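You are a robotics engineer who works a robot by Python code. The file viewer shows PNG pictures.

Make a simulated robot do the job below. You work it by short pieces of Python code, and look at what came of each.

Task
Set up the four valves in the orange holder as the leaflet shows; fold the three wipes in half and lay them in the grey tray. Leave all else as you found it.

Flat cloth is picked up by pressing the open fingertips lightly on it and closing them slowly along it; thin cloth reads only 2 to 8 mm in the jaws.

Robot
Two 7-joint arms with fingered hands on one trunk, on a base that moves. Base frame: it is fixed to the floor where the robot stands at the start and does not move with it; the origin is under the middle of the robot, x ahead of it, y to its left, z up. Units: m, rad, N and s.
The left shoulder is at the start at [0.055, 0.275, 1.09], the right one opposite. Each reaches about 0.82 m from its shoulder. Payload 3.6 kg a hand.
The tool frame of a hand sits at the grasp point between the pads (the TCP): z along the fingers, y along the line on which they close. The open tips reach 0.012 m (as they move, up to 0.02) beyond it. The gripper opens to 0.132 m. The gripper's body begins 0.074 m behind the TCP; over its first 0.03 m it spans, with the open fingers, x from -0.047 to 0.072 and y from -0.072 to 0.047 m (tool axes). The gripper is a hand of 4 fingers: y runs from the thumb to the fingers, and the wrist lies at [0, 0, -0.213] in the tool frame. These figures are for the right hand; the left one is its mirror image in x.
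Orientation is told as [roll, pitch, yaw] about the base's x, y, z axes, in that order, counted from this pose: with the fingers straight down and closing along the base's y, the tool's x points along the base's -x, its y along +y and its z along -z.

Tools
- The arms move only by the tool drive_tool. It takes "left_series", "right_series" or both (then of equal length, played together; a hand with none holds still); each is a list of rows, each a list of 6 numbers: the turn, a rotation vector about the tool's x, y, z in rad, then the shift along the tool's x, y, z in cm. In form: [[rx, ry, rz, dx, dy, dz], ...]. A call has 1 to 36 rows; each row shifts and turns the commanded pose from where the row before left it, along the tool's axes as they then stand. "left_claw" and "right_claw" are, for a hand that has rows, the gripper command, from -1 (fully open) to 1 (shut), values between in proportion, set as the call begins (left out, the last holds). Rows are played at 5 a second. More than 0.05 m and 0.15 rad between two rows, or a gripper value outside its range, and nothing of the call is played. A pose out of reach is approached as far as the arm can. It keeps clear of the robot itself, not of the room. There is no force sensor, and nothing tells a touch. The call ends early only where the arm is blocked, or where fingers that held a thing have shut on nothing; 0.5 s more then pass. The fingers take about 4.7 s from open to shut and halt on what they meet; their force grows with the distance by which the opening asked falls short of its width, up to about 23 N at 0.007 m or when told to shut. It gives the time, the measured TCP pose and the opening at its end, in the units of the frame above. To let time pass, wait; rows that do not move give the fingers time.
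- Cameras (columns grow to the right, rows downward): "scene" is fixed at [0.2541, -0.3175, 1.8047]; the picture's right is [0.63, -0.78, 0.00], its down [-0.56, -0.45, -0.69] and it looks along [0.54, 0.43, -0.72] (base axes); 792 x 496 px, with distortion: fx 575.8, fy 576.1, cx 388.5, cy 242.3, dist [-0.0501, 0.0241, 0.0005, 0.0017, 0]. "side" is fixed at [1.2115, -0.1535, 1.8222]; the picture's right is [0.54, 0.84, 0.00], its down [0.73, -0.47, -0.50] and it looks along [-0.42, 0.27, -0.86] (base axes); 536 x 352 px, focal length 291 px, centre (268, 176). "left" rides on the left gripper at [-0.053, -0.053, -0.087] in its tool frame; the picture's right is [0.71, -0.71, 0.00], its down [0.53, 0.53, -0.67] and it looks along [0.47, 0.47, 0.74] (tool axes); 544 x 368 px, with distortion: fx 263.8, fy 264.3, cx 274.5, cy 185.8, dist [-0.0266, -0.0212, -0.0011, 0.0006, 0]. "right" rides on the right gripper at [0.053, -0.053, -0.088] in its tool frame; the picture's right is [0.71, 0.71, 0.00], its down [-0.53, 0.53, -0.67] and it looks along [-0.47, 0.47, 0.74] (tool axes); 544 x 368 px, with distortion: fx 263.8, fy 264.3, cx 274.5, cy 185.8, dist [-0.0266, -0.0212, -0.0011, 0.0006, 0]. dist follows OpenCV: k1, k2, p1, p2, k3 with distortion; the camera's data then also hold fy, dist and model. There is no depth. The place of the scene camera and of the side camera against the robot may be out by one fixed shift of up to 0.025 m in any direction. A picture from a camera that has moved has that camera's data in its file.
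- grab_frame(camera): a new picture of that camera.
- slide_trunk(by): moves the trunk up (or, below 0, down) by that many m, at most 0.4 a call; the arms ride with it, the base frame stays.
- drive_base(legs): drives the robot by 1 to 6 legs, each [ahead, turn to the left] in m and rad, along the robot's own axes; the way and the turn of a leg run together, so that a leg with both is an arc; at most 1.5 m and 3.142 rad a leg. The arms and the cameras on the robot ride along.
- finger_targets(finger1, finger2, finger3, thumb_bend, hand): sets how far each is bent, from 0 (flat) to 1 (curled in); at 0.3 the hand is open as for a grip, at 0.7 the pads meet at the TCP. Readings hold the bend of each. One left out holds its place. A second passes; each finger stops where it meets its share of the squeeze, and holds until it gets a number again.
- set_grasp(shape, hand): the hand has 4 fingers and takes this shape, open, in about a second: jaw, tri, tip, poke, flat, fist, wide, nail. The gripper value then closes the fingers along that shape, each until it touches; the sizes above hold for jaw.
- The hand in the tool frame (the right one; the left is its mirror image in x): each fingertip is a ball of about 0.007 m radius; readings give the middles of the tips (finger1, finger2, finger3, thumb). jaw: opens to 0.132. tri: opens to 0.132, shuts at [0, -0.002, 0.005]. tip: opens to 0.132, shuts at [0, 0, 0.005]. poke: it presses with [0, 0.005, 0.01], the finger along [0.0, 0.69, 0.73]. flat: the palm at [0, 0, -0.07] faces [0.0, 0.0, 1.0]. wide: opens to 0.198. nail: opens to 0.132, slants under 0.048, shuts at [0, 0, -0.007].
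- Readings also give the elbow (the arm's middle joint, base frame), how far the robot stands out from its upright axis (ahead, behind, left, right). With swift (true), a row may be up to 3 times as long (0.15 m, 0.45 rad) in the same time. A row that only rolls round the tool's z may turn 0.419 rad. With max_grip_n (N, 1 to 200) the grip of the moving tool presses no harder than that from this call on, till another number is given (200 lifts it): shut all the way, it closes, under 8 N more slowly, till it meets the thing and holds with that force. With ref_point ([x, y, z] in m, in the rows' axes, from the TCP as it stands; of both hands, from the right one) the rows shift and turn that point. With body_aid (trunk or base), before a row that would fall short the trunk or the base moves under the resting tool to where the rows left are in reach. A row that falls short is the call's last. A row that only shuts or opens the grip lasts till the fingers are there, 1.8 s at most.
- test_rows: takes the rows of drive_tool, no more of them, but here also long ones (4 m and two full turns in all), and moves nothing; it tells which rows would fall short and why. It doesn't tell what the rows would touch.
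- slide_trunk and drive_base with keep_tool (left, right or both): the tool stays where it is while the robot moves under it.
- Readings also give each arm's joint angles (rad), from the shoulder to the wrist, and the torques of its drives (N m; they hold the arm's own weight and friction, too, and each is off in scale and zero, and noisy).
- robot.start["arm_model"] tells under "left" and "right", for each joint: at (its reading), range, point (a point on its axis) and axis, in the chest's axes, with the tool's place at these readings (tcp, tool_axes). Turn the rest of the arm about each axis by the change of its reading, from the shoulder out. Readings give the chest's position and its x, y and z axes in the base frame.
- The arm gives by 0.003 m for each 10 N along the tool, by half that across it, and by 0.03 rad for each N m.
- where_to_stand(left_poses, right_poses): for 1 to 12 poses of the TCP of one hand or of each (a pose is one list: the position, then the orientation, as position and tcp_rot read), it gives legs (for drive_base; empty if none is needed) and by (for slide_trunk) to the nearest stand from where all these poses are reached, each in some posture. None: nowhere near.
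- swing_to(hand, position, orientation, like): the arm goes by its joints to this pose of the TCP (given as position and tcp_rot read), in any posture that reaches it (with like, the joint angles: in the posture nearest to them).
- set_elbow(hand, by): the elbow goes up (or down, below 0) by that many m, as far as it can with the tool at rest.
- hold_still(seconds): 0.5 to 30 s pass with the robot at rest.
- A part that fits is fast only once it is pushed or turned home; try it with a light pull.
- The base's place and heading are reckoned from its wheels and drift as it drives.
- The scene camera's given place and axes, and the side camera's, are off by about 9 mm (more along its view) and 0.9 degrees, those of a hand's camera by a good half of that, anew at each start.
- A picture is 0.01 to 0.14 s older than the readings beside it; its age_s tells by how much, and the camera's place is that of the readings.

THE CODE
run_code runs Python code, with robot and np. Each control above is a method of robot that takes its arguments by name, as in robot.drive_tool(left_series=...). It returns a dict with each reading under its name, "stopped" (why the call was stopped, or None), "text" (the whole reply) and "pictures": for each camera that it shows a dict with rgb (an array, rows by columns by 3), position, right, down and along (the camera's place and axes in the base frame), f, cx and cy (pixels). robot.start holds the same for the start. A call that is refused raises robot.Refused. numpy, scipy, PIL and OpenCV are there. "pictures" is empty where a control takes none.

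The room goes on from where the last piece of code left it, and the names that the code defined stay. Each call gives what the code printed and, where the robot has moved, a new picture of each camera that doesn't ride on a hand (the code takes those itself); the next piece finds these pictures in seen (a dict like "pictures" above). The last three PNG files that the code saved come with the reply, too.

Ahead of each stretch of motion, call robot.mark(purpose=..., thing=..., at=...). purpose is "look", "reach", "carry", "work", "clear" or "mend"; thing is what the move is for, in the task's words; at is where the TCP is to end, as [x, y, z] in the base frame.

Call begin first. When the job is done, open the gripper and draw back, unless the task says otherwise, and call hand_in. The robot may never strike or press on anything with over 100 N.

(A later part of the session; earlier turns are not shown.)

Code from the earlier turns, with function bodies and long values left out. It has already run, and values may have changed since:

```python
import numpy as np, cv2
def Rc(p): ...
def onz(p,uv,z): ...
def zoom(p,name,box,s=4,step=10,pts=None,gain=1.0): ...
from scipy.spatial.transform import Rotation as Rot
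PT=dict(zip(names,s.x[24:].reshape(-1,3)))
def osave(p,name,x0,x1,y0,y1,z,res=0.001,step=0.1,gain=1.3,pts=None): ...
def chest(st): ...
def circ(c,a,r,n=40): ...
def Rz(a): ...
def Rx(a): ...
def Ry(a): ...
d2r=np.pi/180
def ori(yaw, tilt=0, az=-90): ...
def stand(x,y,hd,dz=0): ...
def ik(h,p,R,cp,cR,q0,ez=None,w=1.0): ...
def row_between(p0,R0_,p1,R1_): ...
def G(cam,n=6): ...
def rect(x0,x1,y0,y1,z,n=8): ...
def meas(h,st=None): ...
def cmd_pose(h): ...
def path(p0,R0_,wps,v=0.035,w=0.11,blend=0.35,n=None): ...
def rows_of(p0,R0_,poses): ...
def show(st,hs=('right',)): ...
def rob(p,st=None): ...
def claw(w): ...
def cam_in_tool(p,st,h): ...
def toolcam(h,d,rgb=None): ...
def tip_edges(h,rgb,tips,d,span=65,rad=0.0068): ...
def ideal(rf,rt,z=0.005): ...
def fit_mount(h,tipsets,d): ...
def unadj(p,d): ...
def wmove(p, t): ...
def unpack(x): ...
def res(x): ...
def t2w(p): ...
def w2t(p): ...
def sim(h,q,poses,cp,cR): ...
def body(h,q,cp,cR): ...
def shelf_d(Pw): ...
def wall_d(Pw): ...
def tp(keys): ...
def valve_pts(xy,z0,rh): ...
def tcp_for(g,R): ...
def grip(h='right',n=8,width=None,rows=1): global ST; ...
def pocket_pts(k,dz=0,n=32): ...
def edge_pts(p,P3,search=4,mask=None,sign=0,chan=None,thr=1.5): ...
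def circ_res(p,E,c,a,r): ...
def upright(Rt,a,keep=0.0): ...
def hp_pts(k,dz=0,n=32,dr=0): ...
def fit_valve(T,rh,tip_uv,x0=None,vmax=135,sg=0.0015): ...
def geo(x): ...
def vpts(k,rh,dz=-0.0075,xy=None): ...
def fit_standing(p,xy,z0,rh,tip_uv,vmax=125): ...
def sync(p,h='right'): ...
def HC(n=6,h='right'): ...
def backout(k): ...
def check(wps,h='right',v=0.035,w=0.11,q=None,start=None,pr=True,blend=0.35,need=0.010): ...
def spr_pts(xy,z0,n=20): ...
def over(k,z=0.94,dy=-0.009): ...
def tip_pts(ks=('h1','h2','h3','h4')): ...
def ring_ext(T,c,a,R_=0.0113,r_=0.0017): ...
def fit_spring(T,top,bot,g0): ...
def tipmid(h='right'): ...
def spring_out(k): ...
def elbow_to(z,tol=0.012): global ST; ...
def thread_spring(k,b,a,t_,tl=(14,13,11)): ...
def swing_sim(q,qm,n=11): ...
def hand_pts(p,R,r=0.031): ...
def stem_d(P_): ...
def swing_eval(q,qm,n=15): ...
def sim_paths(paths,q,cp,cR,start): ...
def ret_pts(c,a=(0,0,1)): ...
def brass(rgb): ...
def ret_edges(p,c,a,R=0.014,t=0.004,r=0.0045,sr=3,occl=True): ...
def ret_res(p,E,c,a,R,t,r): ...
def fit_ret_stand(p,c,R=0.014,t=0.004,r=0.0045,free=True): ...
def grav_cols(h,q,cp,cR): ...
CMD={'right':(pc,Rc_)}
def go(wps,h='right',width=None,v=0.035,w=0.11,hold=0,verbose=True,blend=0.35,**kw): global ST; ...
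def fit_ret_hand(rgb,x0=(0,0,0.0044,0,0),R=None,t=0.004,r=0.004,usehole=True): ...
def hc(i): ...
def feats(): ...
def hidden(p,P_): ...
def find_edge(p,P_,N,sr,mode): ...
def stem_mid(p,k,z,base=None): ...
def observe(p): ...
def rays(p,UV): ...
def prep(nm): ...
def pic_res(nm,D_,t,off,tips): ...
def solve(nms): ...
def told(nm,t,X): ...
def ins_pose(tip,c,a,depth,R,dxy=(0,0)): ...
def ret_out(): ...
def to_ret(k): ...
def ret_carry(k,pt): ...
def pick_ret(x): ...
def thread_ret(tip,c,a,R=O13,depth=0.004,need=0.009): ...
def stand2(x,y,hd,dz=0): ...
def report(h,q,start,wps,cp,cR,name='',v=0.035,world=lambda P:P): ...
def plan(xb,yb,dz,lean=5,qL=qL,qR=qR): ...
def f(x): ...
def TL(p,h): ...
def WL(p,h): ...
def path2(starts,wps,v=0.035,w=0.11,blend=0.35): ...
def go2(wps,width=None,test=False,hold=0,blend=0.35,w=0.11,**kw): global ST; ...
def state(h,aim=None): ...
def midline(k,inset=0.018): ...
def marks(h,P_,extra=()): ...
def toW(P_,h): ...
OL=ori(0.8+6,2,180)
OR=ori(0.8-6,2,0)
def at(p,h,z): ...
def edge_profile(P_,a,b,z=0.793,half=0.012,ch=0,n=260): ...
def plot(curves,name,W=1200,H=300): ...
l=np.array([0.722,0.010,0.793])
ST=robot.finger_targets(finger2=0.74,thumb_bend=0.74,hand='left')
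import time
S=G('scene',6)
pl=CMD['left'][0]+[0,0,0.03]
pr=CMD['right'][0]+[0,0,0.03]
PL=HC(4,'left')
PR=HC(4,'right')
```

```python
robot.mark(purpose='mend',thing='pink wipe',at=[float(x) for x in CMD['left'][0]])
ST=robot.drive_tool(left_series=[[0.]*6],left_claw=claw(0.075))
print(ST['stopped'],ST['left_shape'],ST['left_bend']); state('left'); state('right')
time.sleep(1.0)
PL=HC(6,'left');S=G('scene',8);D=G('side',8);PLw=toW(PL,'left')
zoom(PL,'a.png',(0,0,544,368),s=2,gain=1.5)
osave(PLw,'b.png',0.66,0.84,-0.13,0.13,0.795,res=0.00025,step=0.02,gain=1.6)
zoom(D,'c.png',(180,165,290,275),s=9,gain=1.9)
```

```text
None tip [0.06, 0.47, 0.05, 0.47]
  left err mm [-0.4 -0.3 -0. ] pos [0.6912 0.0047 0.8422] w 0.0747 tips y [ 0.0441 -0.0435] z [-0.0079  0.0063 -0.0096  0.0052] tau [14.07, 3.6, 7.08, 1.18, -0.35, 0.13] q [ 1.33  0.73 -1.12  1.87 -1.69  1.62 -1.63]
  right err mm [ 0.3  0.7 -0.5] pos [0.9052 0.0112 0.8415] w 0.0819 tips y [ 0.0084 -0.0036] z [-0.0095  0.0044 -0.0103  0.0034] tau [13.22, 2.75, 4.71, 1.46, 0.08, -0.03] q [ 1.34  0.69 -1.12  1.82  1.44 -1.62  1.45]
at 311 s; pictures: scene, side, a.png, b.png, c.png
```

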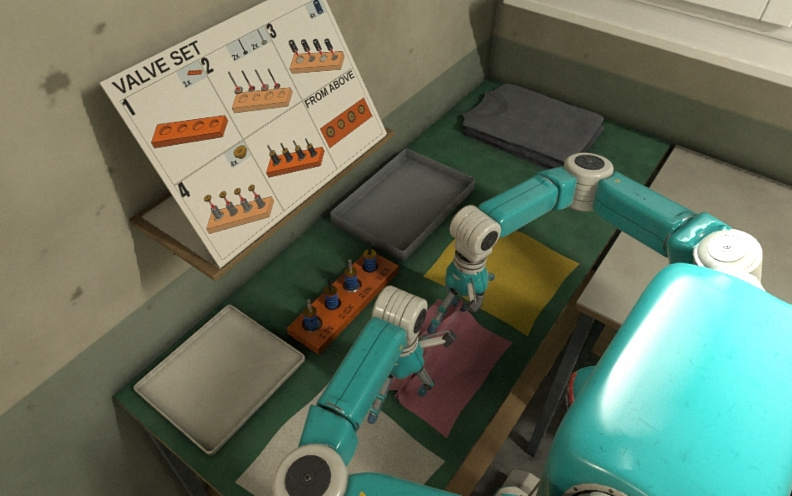

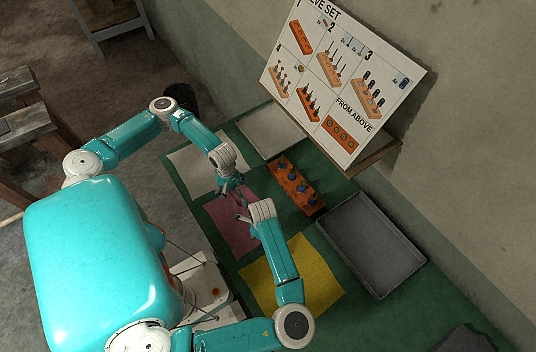

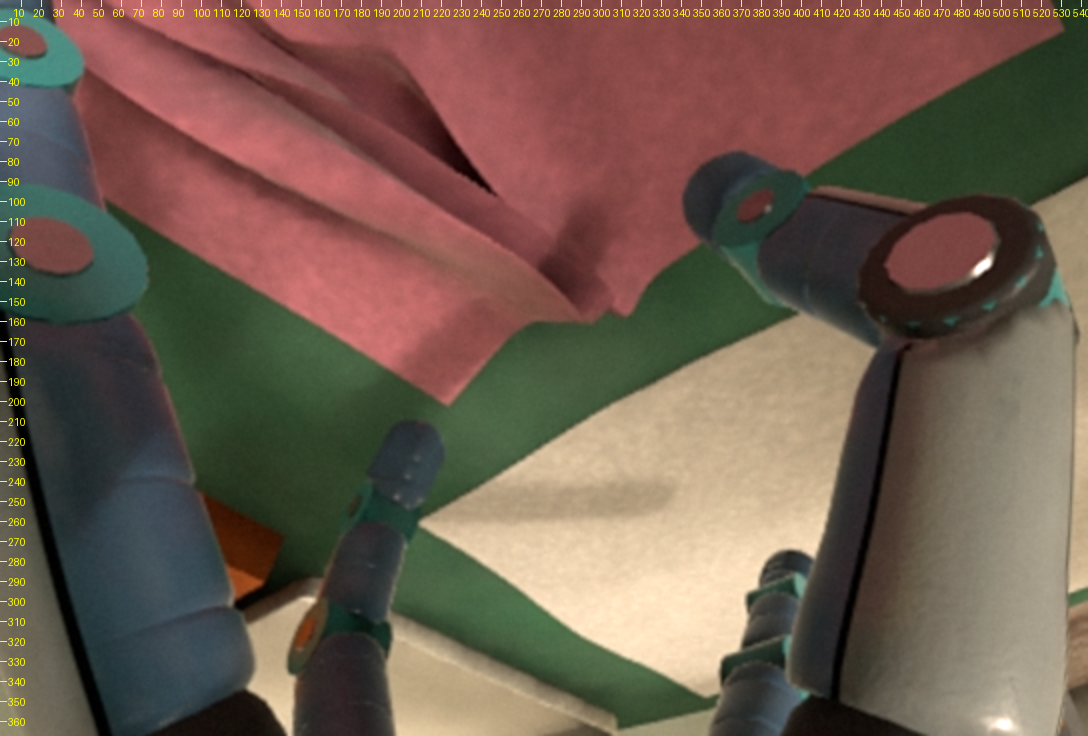

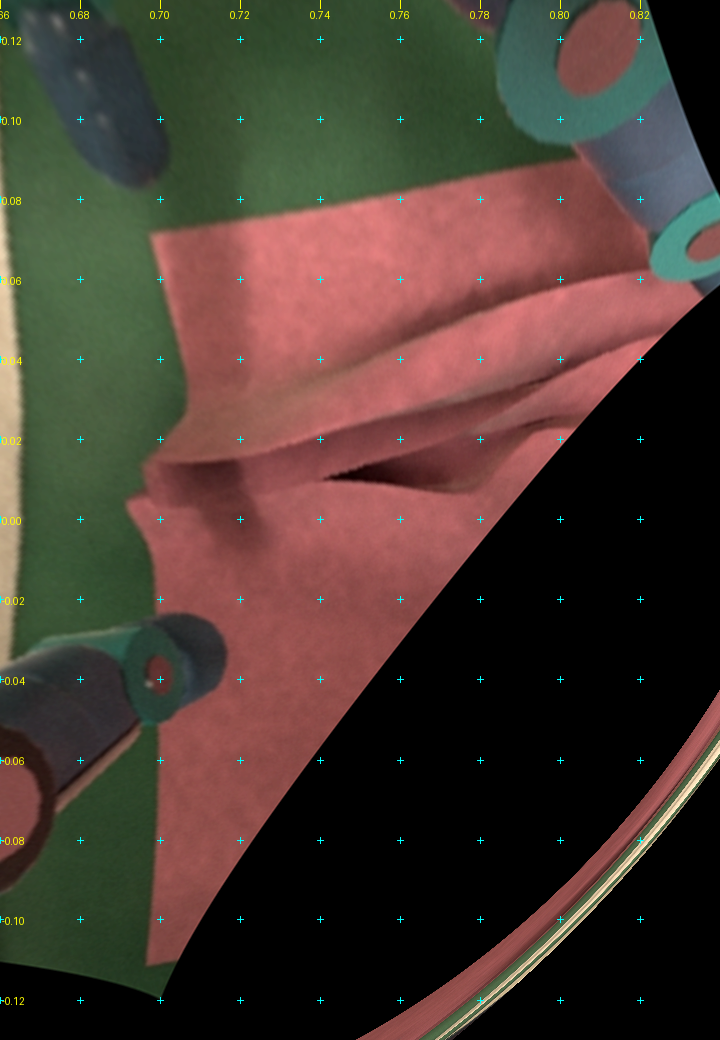

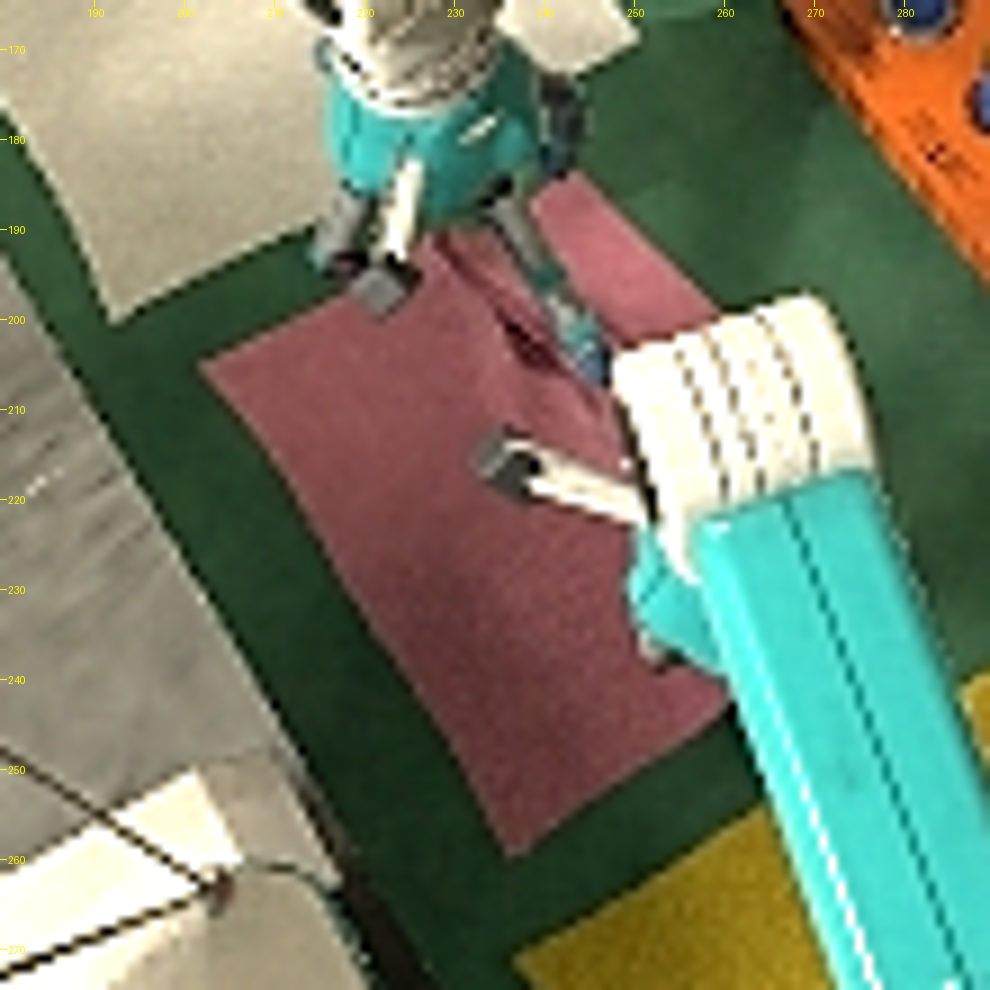

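```python
l=np.array([0.722,0.013,0.793])
pr=CMD['right'][0].copy(); pr[2]=0.8090
robot.mark(purpose='mend',thing='pink wipe',at=[float(x) for x in pr])
go2([({'left':(at(l,'left',0.828),OL),'right':(pr+[0,0,0.016],OR)},0.003),({'left':(at(l,'left',0.8088),OL),'right':(pr,OR)},0.006)],width={'left':0.038})
go2([({'left':(CMD['left'][0],OL),'right':(pr,OR)},0.006)],width={'left':0.128,'right':0.088},hold=12)
print(ST['left_bend'],ST['right_bend'],ST['right_shape'])
time.sleep(1.0)
PL=HC(4,'left');PR=HC(4,'right');S=G('scene',8);D=G('side',8)
zoom(PL,'a.png',(0,0,544,368),s=2,gain=1.5)
zoom(PR,'b.png',(0,0,544,368),s=2,gain=1.5)
osave(D,'c.png',0.6,1.05,-0.2,0.25,0.795,res=0.0005,step=0.05,gain=1.9,pts=[PT['p'+c] for c in 'ABCD'])
```

```text
12 rows; t 314.3 None
  left err mm [ 0.3 -0.8  2. ] pos [0.6918 0.0072 0.8108] w 0.0386 tips y [ 0.0254 -0.0255] z [-0.0072  0.0047 -0.0058  0.0049] tau [13.31, 3.59, 5.64, 1.0, -0.46, 0.3] q [ 1.28  0.71 -1.16  1.85 -1.74  1.57 -1.66]
  right err mm [-0.9 -0.1  0.7] pos [0.904  0.0104 0.8097] w 0.0821 tips y [ 0.0084 -0.0038] z [-0.0095  0.0044 -0.0103  0.0034] tau [11.56, 3.42, 3.6, 0.9, 0.1, -0.62] q [ 1.29  0.67 -1.16  1.81  1.38 -1.58  1.44]
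2 rows; t 318.8 None
  left err mm [-0.1 -0.6  0.8] pos [0.6914 0.0074 0.8096] w 0.1265 tips y [ 0.0712 -0.0704] z [-0.0072  0.0043 -0.0058  0.005 ] tau [12.59, 2.45, 6.11, 1.93, -0.31, 0.11] q [ 1.28  0.71 -1.17  1.84 -1.75  1.57 -1.66]
  right err mm [0.2 0.4 1.2] pos [0.9051 0.0109 0.8102] w 0.0867 tips y [ 0.0489 -0.0494] z [-0.0094  0.0062 -0.0099  0.0048] tau [11.43, 2.71, 3.29, 1.81, 0.44, 0.0] q [ 1.29  0.67 -1.16  1.81  1.38 -1.58  1.44]
[0.07, 0.31, 0.08, 0.32] [0.06, 0.44, 0.06, 0.44] tip
at 319 s; pictures: scene, side, a.png, b.png, c.png
```

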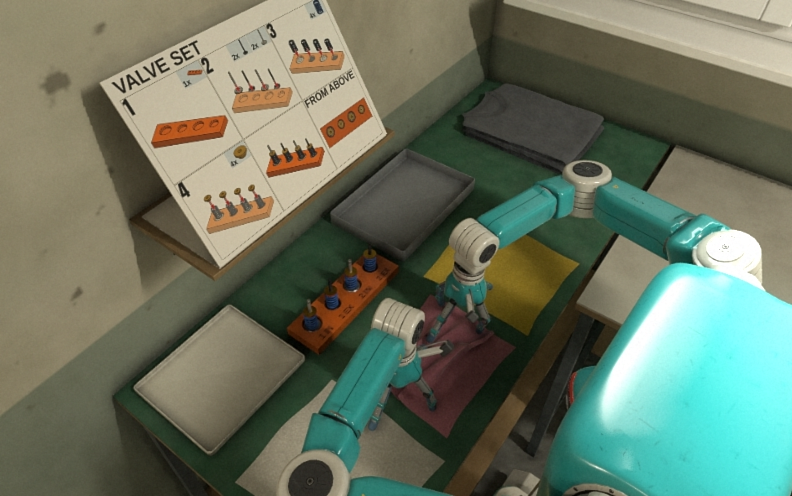

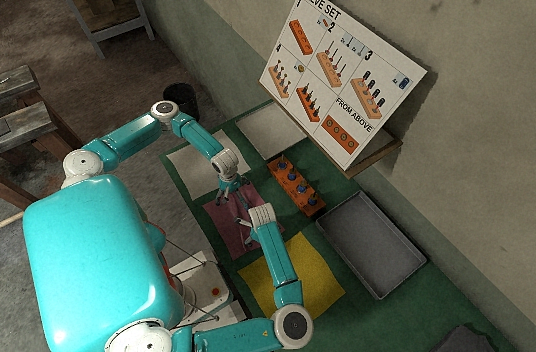

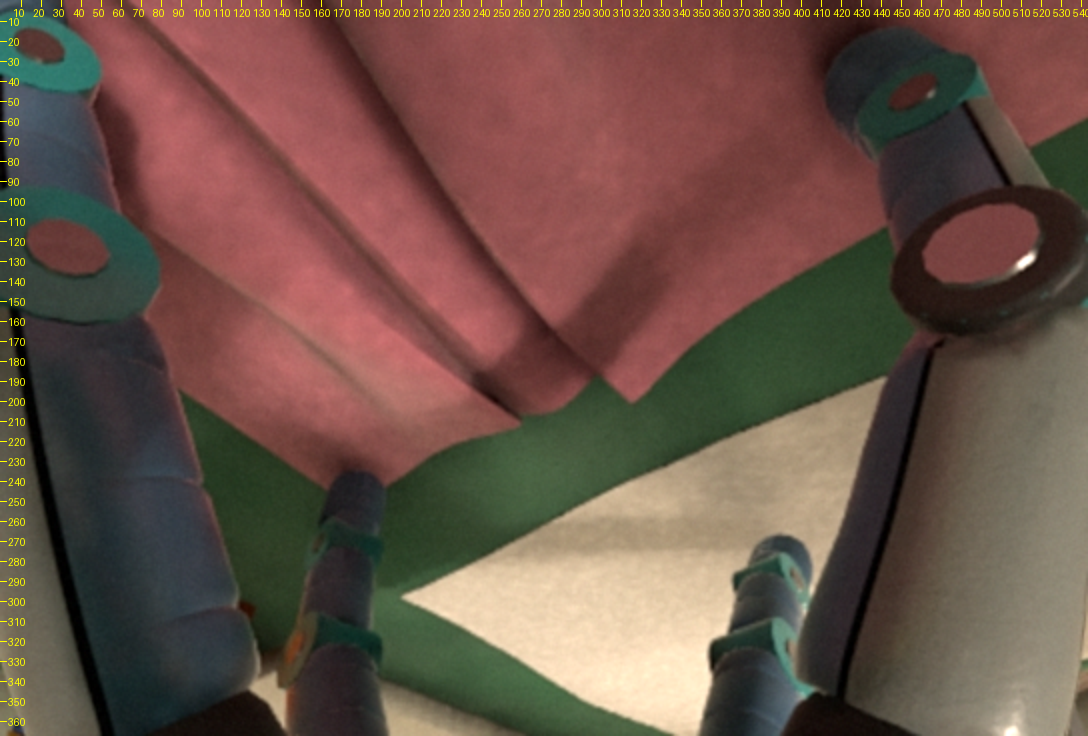

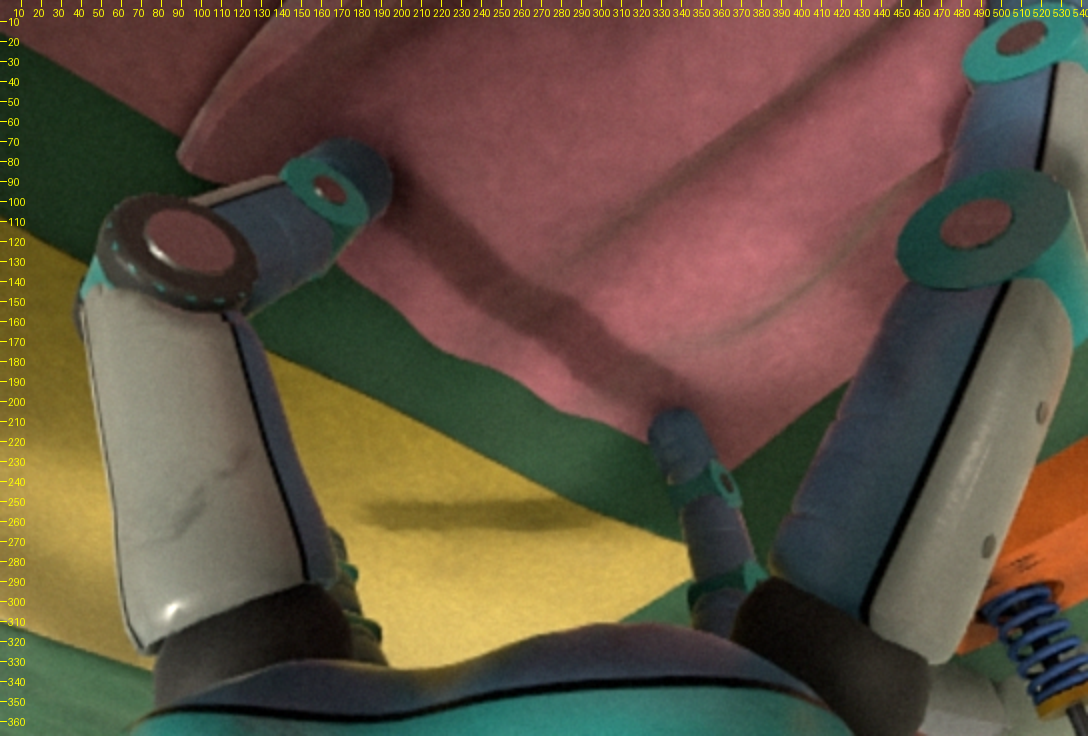

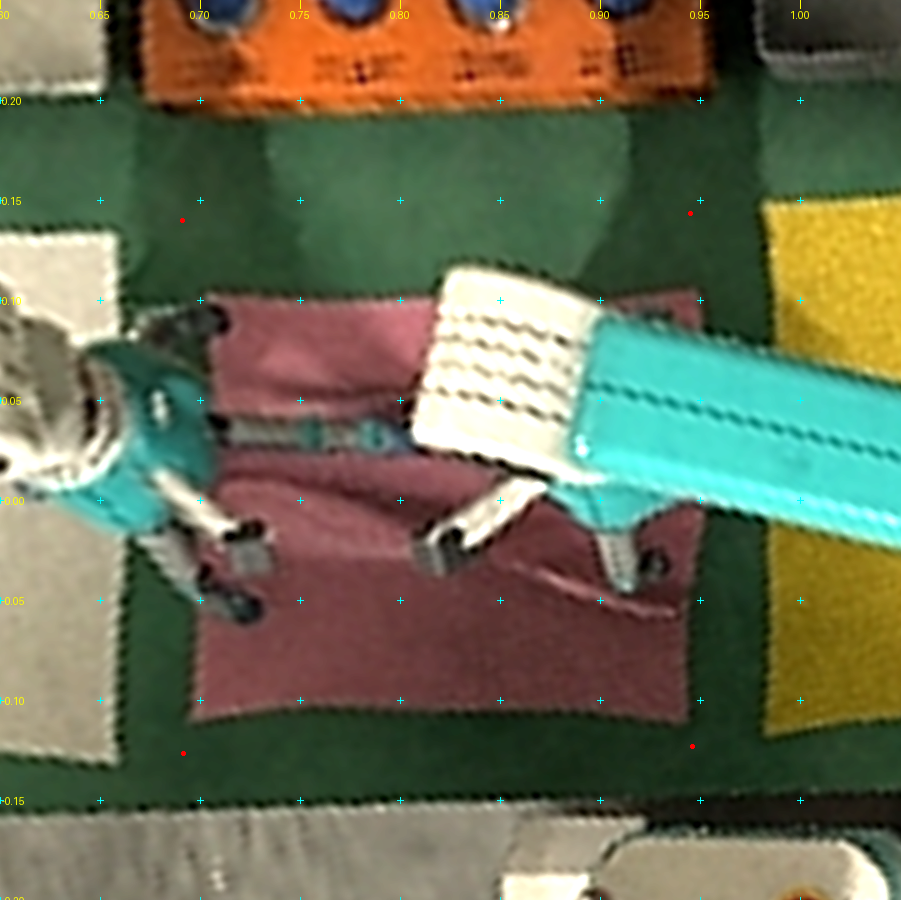

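```python
PLw=toW(PL,'left');PRw=toW(PR,'right')
print('far edge L',[np.round(onz(PLw,uv,0.795),4) for uv in [(92,195),(160,241),(192,242),(225,223)]])
print('far edge R',[np.round(onz(PRw,uv,0.795),4) for uv in [(422,190),(367,232),(322,220)]])
for h in ('left','right'):
    p_,R_=meas(h); print(h,[np.round(WL(p_+R_@np.array(f),h),4) for f in ST[h+'_fingertips']])
osave(S,'c.png',0.6,1.05,-0.2,0.25,0.795,res=0.0005,step=0.05,gain=1.9,pts=[PT['p'+c] for c in 'ABCD'])
```

```text
far edge L [array([0.7605, 0.0963, 0.795 ]), array([0.7173, 0.0988, 0.795 ]), array([0.7054, 0.0841, 0.795 ]), array([0.7055, 0.0569, 0.795 ])]
far edge R [array([0.9005, 0.0999, 0.795 ]), array([0.9429, 0.104 , 0.795 ]), array([0.9522, 0.0718, 0.795 ])]
left [array([0.8151, 0.023 , 0.8184]), array([0.7139, 0.0831, 0.8032]), array([0.6287, 0.0027, 0.8106]), array([ 0.7305, -0.0575,  0.8035])]
right [array([0.8367, 0.0268, 0.8242]), array([0.9377, 0.0657, 0.8052]), array([1.0287, 0.0075, 0.8176]), array([ 0.9273, -0.032 ,  0.8062])]
at 319 s; pictures: c.png
```

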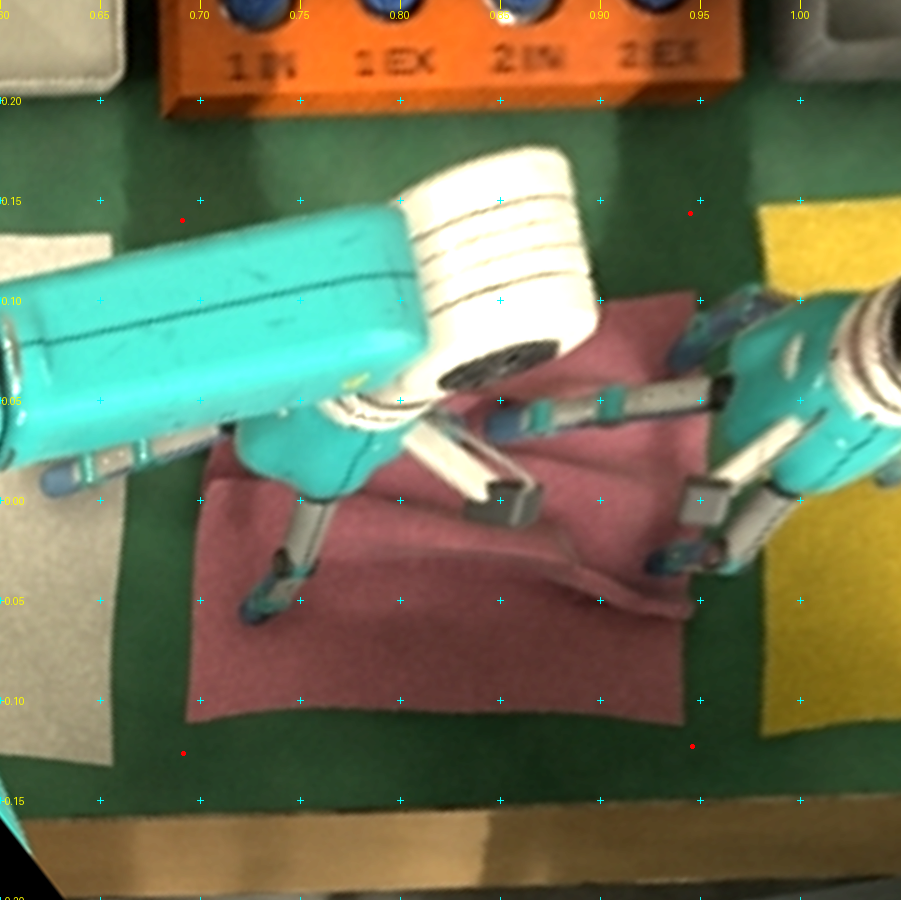

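```python
ZT=0.805   # told height of a fingertip's centre when it just touches one layer
def tipat(h,i,xy,z,R):
    X=TL([xy[0],xy[1],0.8],h); X[2]=z; return (X-R@np.array(ST[h+'_fingertips'][i]),R)
Rx=lambda a: Rot.from_rotvec([a*d2r,0,0]).as_matrix()
OL2=Rx(-4)@ori(6.8,1,180); OR2=Rx(-5)@ori(-5.2,1,0)
wp=[({'left':tipat('left',1,(0.715,0.084),ZT+0.001,OL2),'right':tipat('right',1,(0.935,0.075),ZT+0.007,OR2)},0.008),
    ({'left':tipat('left',1,(0.716,0.085),ZT+0.001,OL2),'right':tipat('right',1,(0.931,0.091),ZT+0.006,OR2)},0.01),
    ({'left':tipat('left',1,(0.716,0.085),ZT-0.002,OL2),'right':tipat('right',1,(0.931,0.091),ZT-0.002,OR2)},0.004)]
robot.mark(purpose='mend',thing='pink wipe',at=[float(x) for x in tipat('right',1,(0.931,0.148),ZT-0.002,OR2)[0]])
go2(wp,blend=0.2)
wp=[({'left':tipat('left',1,(0.711,0.146),ZT-0.002,OL2),'right':tipat('right',1,(0.932,0.148),ZT-0.002,OR2)},0.010)]
go2(wp)
time.sleep(0.5)
PL=HC(4,'left');PR=HC(4,'right');S=G('scene',8);D=G('side',8)
osave(S,'a.png',0.6,1.05,-0.2,0.25,0.795,res=0.0005,step=0.05,gain=1.9,pts=[PT['p'+c] for c in 'ABCD'])
osave(D,'c.png',0.6,1.05,-0.2,0.25,0.795,res=0.0005,step=0.05,gain=1.9,pts=[PT['p'+c] for c in 'ABCD'])
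```

```text
8 rows; t 321.3 None
  left err mm [ 0.6 -0.1  0.6] pos [0.694  0.0096 0.813 ] w 0.1272 tips y [ 0.0712 -0.0704] z [-0.0072  0.0043 -0.0058  0.005 ] tau [13.42, 3.18, 5.81, 1.38, -0.28, 0.2] q [ 1.3   0.68 -1.16  1.78 -1.69  1.6  -1.7 ]
  right err mm [-0.4 -0.   0.9] pos [0.8976 0.0371 0.8144] w 0.0879 tips y [ 0.0513 -0.0496] z [-0.0094  0.0046 -0.0099  0.0047] tau [12.38, 2.91, 3.71, 1.18, 0.24, 0.07] q [ 1.34  0.59 -1.15  1.59  1.46 -1.63  1.31]
10 rows; t 323.8 None
  left err mm [ 0.1 -0.5  0.4] pos [0.6881 0.0702 0.8128] w 0.1272 tips y [ 0.0723 -0.0715] z [-0.0072  0.0049 -0.0058  0.0056] tau [14.49, 2.86, 5.6, 0.87, -0.25, 0.13] q [ 1.35  0.63 -1.17  1.5  -1.68  1.59 -1.9 ]
  right err mm [-1.  -1.2  2.1] pos [0.8983 0.0903 0.8142] w 0.0904 tips y [ 0.0532 -0.0496] z [-0.0094  0.0042 -0.0099  0.0047] tau [13.36, 3.52, 3.48, 0.97, -0.3, 0.3] q [ 1.38  0.52 -1.15  1.31  1.46 -1.62  1.12]
at 324 s; pictures: scene, side, a.png, c.png
```

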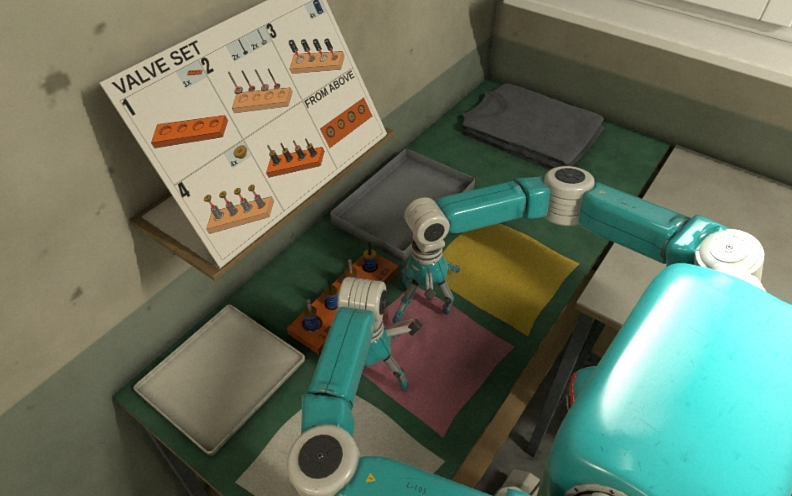

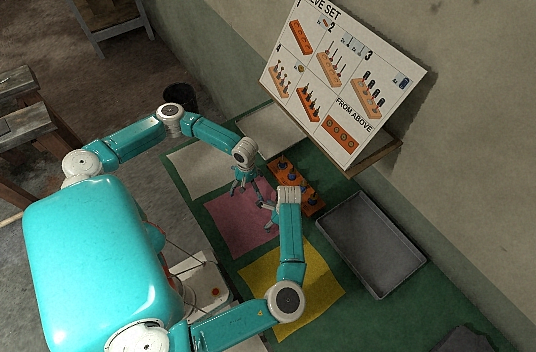

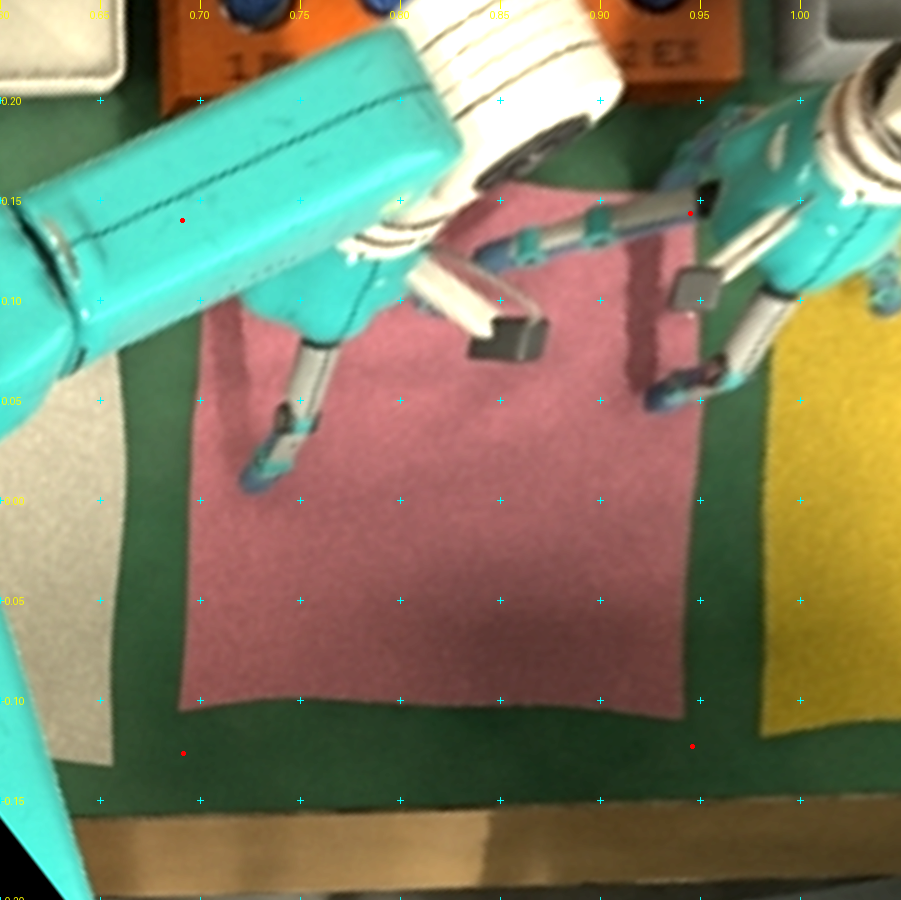

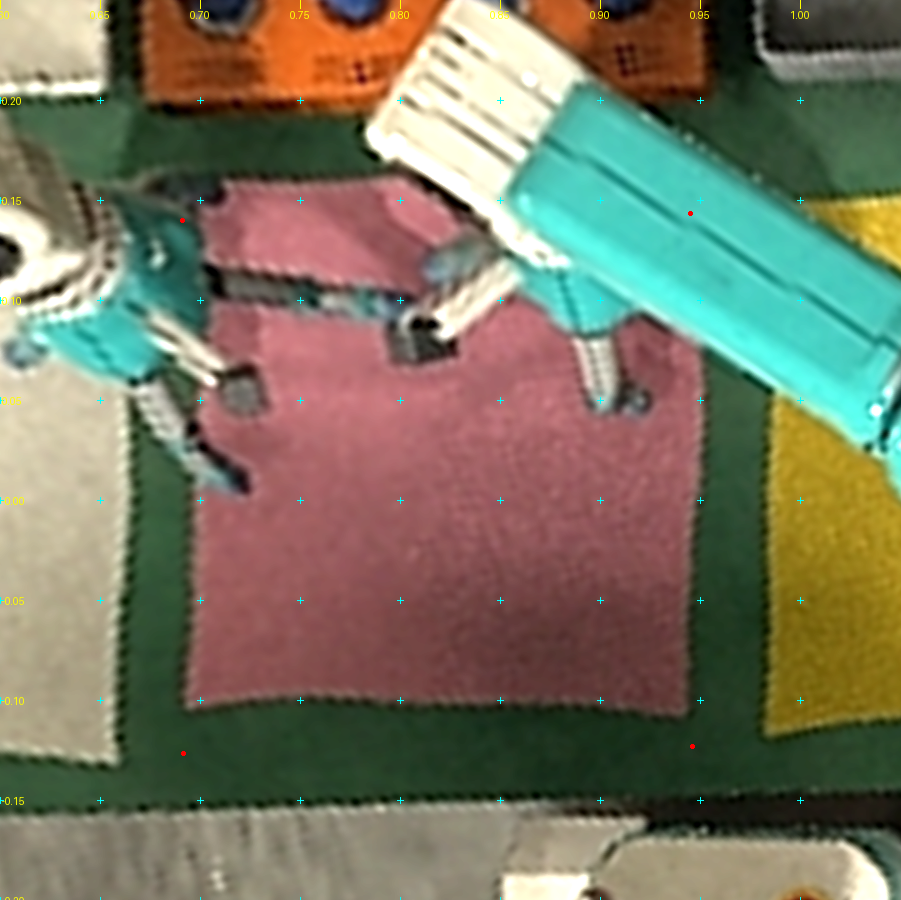

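```python
l=np.array([1.000,0.0148,0.793]); r=np.array([1.226,0.0186,0.793])
OL=Rx(0.3)@ori(1.2,3,180);OR=ori(1.2,3,0)
up=lambda h,d:(CMD[h][0]+np.array(d),CMD[h][1])
wp=[({'left':up('left',[0,-0.002,0.016]),'right':up('right',[0.003,-0.002,0.016])},0.012),
    ({'left':(at([0.78,0.05,0],'left',0.85),OL),'right':(at([1.01,0.06,0],'right',0.85),OR)},0.03),
    ({'left':(at([0.97,0.016,0],'left',0.85),OL),'right':(at([1.198,0.02,0],'right',0.85),OR)},0.04),
    ({'left':(at(l,'left',0.835),OL),'right':(at(r,'right',0.835),OR)},0.025)]
go2(wp,test=True)
robot.mark(purpose='reach',thing='yellow wipe',at=[float(x) for x in at(r,'right',0.808)])
go2(wp,width=0.088,max_grip_n=200)
PL=HC(6,'left');PR=HC(6,'right')
zoom(PL,'a.png',(0,0,544,368),s=2,gain=1.3,pts=marks('left',PL,[l,PT['yC'],PT['yD']]))
zoom(PR,'b.png',(0,0,544,368),s=2,gain=1.3,pts=marks('right',PR,[r,PT['yA'],PT['yB']]))
```

```text
left 14 rows margins [1.31 0.24 1.38 0.77 1.14 0.4  1.09] maxj2 0.62 minj4 0.81 shelf 0.130
right 14 rows margins [1.59 0.91 1.42 0.63 1.27 0.37 1.88] maxj2 1.41 minj4 1.29 shelf 0.117
left hand would fall short: row 12, 13 (row 12: the arm would meet the robot's body; short by 0.015 m and 0.0 rad; no clear posture reaches the last pose from here; it does with the base 0.1 m ahead and 0.0 to the left and the trunk moved by -0.3; it does with the tool turned by [0.192, -0.175, 0.017] rad about the base axes; with body_aid the robot looks for a place from which the rows are in reach)
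left fingertips at the last pose, as now bent (base frame): [[1.063, 0.014, 0.846], [0.968, 0.084, 0.83], [0.876, 0.01, 0.836], [0.971, -0.059, 0.829]]
right fingertips at the last pose, as now bent (base frame): [[1.103, 0.013, 0.85], [1.197, 0.068, 0.83], [1.295, 0.017, 0.84], [1.199, -0.035, 
14 rows; t 327.9 None
  left err mm [-26.4   2.3   8.7] pos [0.9431 0.0143 0.8437] w 0.0892 tips y [ 0.0511 -0.0511] z [-0.0066  0.0047 -0.0057  0.0041] tau [14.11, 3.53, 5.48, 1.34, -0.44, 0.15] q [ 1.63 -0.03 -1.2   1.   -1.7   1.54 -1.78]
  right err mm [-11.3   1.1   5.3] pos [1.1872 0.0161 0.8403] w 0.0899 tips y [ 0.0514 -0.0496] z [-0.0094  0.0061 -0.0099  0.0047] tau [9.8, 6.56, 5.16, 0.56, 0.06, -0.11] q [ 1.03  1.4  -0.97  1.86  1.6  -1.46  0.66]
at 328 s; pictures: scene, side, a.png, b.png
```

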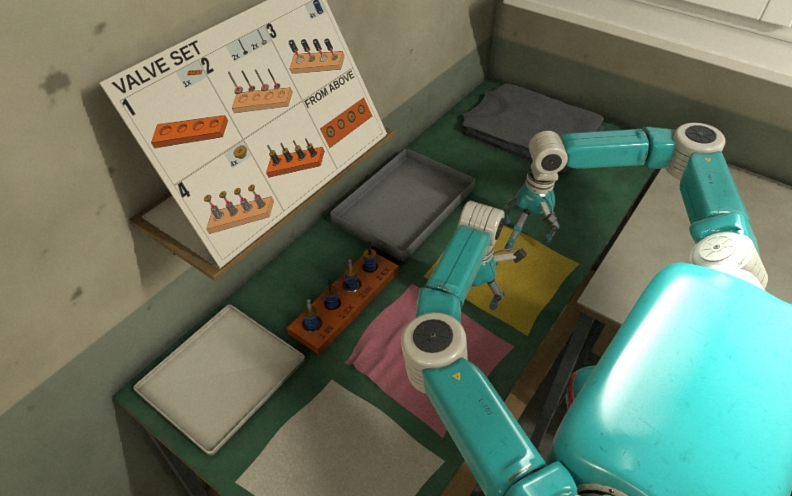

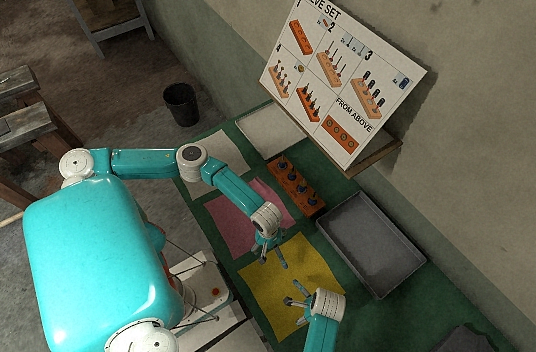

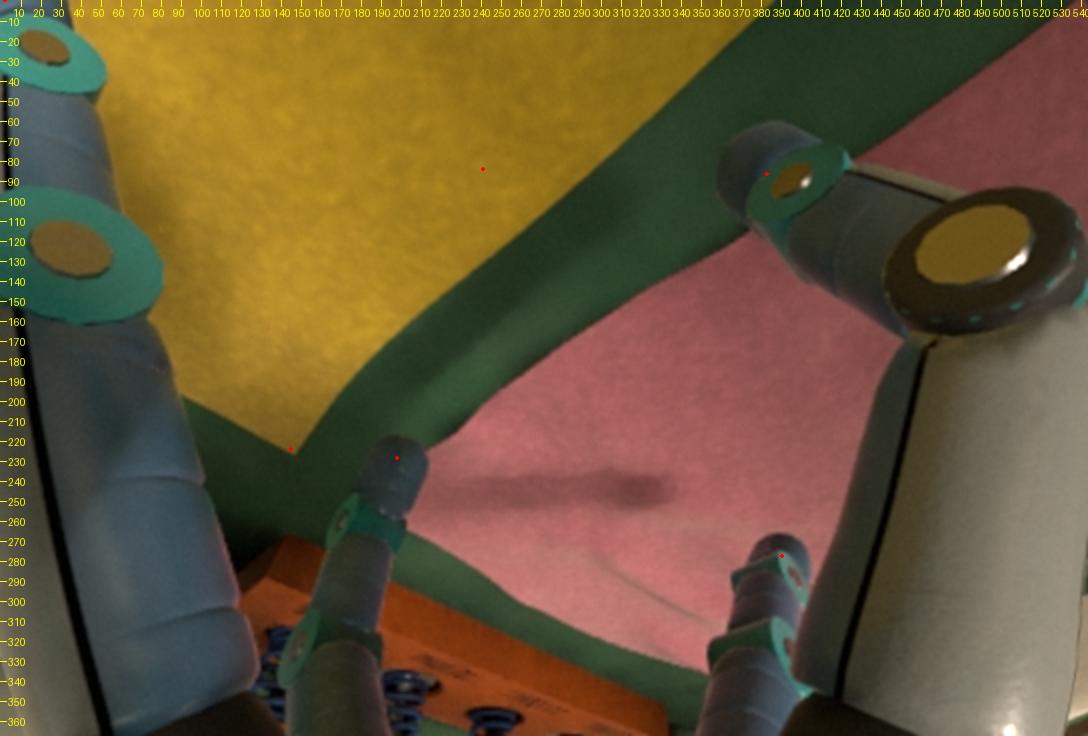

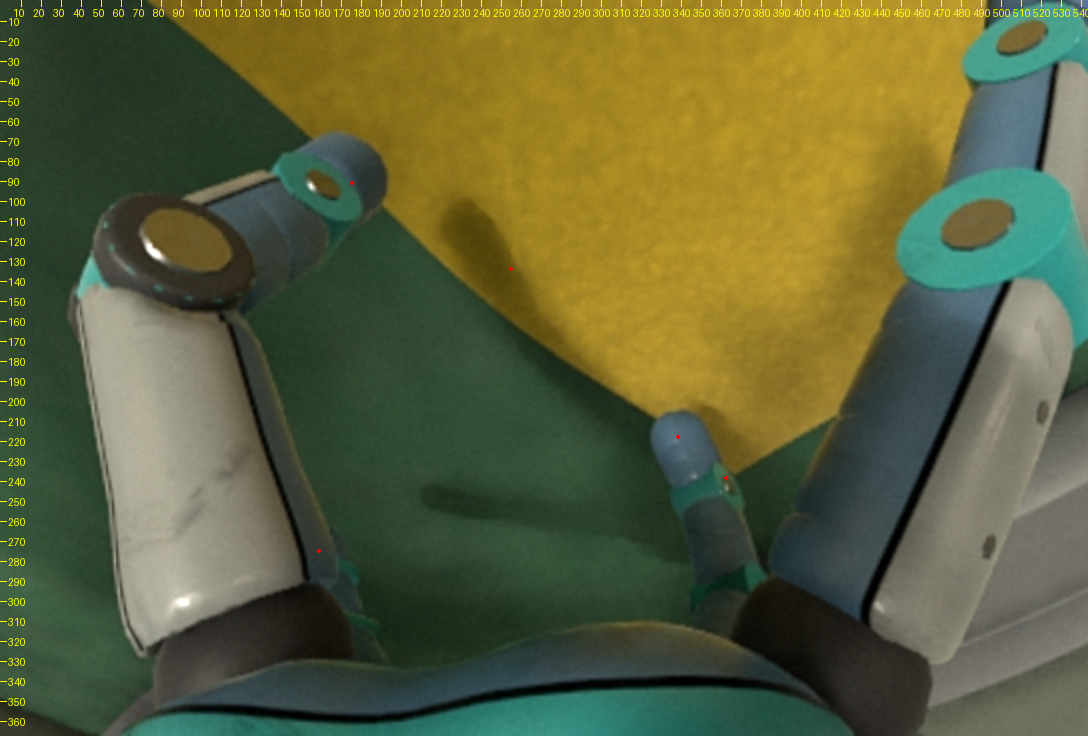

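```python
CMD['left']=cmd_pose('left');CMD['right']=cmd_pose('right'); print(CMD['left'][0],CMD['right'][0])
def reach(h,pw,R,zt=None,full=False):
    p=TL(pw,h)
    if zt is not None: p[2]=zt
    poses=path(*CMD[h],[(p,R)],0.045,0.14)
    t=robot.test_rows(**{h+'_series':rows_of(*CMD[h],poses)})['text'].split('\n')[0]
    return t if full else t.startswith('every')
for y,zt,O,nm in ((0.015,0.808,ori(1,3,180),'lean3'),(0.015,0.808,ori(1,7,180),'lean7'),(0.015,0.808,ori(1,15,180),'lean15'),(-0.05,0.808,ori(1,7,180),'lean7 near'),(0.0,0.815,Rx(25)@ori(1,7,180),'tilt25 lean7'),(0.09,0.90,Rx(20)@ori(1,15,180),'touchdown')):
    xs=[x for x in np.arange(0.95,1.08,0.005) if reach('left',[x,y,0.8],O,zt)]
    print(nm,round(max(xs),3) if xs else None)
print(reach('left',[1.0,0.015,0.8],ori(1,6,180),0.808,True))
```

```text
[0.9434 0.0135 0.844 ] [1.187  0.0155 0.8404]
lean3 0.97
lean7 0.985
lean15 1.015
lean7 near 1.0
tilt25 lean7 1.0
touchdown 1.015
left hand would fall short: row 1, 2 (row 1: the arm would meet the robot's body; short by 0.021 m and 0.017 rad; the last pose is in reach with the trunk moved by -0.3 m; with body_aid the robot looks for a place from which the rows are in reach)
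at 328 s; pictures: scene, side
```

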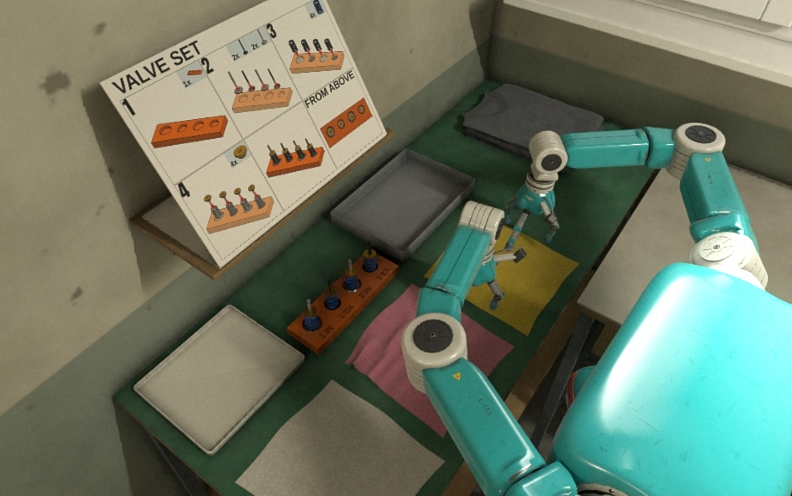

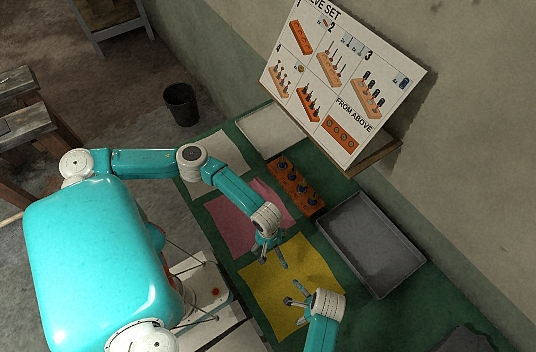

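```python
robot.mark(purpose='reach',thing='yellow wipe',at=[float(x) for x in at(r,'right',0.808)])
ST=robot.drive_base(legs=[[0.0,-0.11]])
print(ST['stopped'],ST['robot x, y, heading'],ST['clock'])
CMD['left']=cmd_pose('left');CMD['right']=cmd_pose('right')
PL=HC(8,'left');PR=HC(8,'right')
state('left');state('right')
zoom(PL,'a.png',(0,0,544,368),s=2,gain=1.3,pts=marks('left',PL,[l,PT['yC'],PT['yD'],PT['hB'],PT['h1'],PT['h2']]))
zoom(PR,'b.png',(0,0,544,368),s=2,gain=1.3,pts=marks('right',PR,[r,PT['yA'],PT['yB'],PT['tB'],PT['tA']]))
```

```text
None [0.7936, -0.4203, 1.453] 329.0
  left err mm [-0.2  0.1 -0.1] pos [ 0.9857 -0.005   0.8438] w 0.0892 tips y [ 0.0511 -0.0511] z [-0.0066  0.0047 -0.0057  0.0041] tau [13.65, 3.97, 5.42, 0.22, -0.3, 0.21] q [ 1.63 -0.04 -1.2   1.   -1.7   1.54 -1.78]
  right err mm [ 0.2 -0.   0.1] pos [ 1.2281 -0.03    0.8409] w 0.0899 tips y [ 0.0514 -0.0496] z [-0.0094  0.0061 -0.0099  0.0047] tau [9.52, 5.47, 4.93, 0.59, 0.03, -0.06] q [ 1.03  1.4  -0.97  1.86  1.6  -1.46  0.66]
at 329 s; pictures: scene, side, a.png, b.png
```

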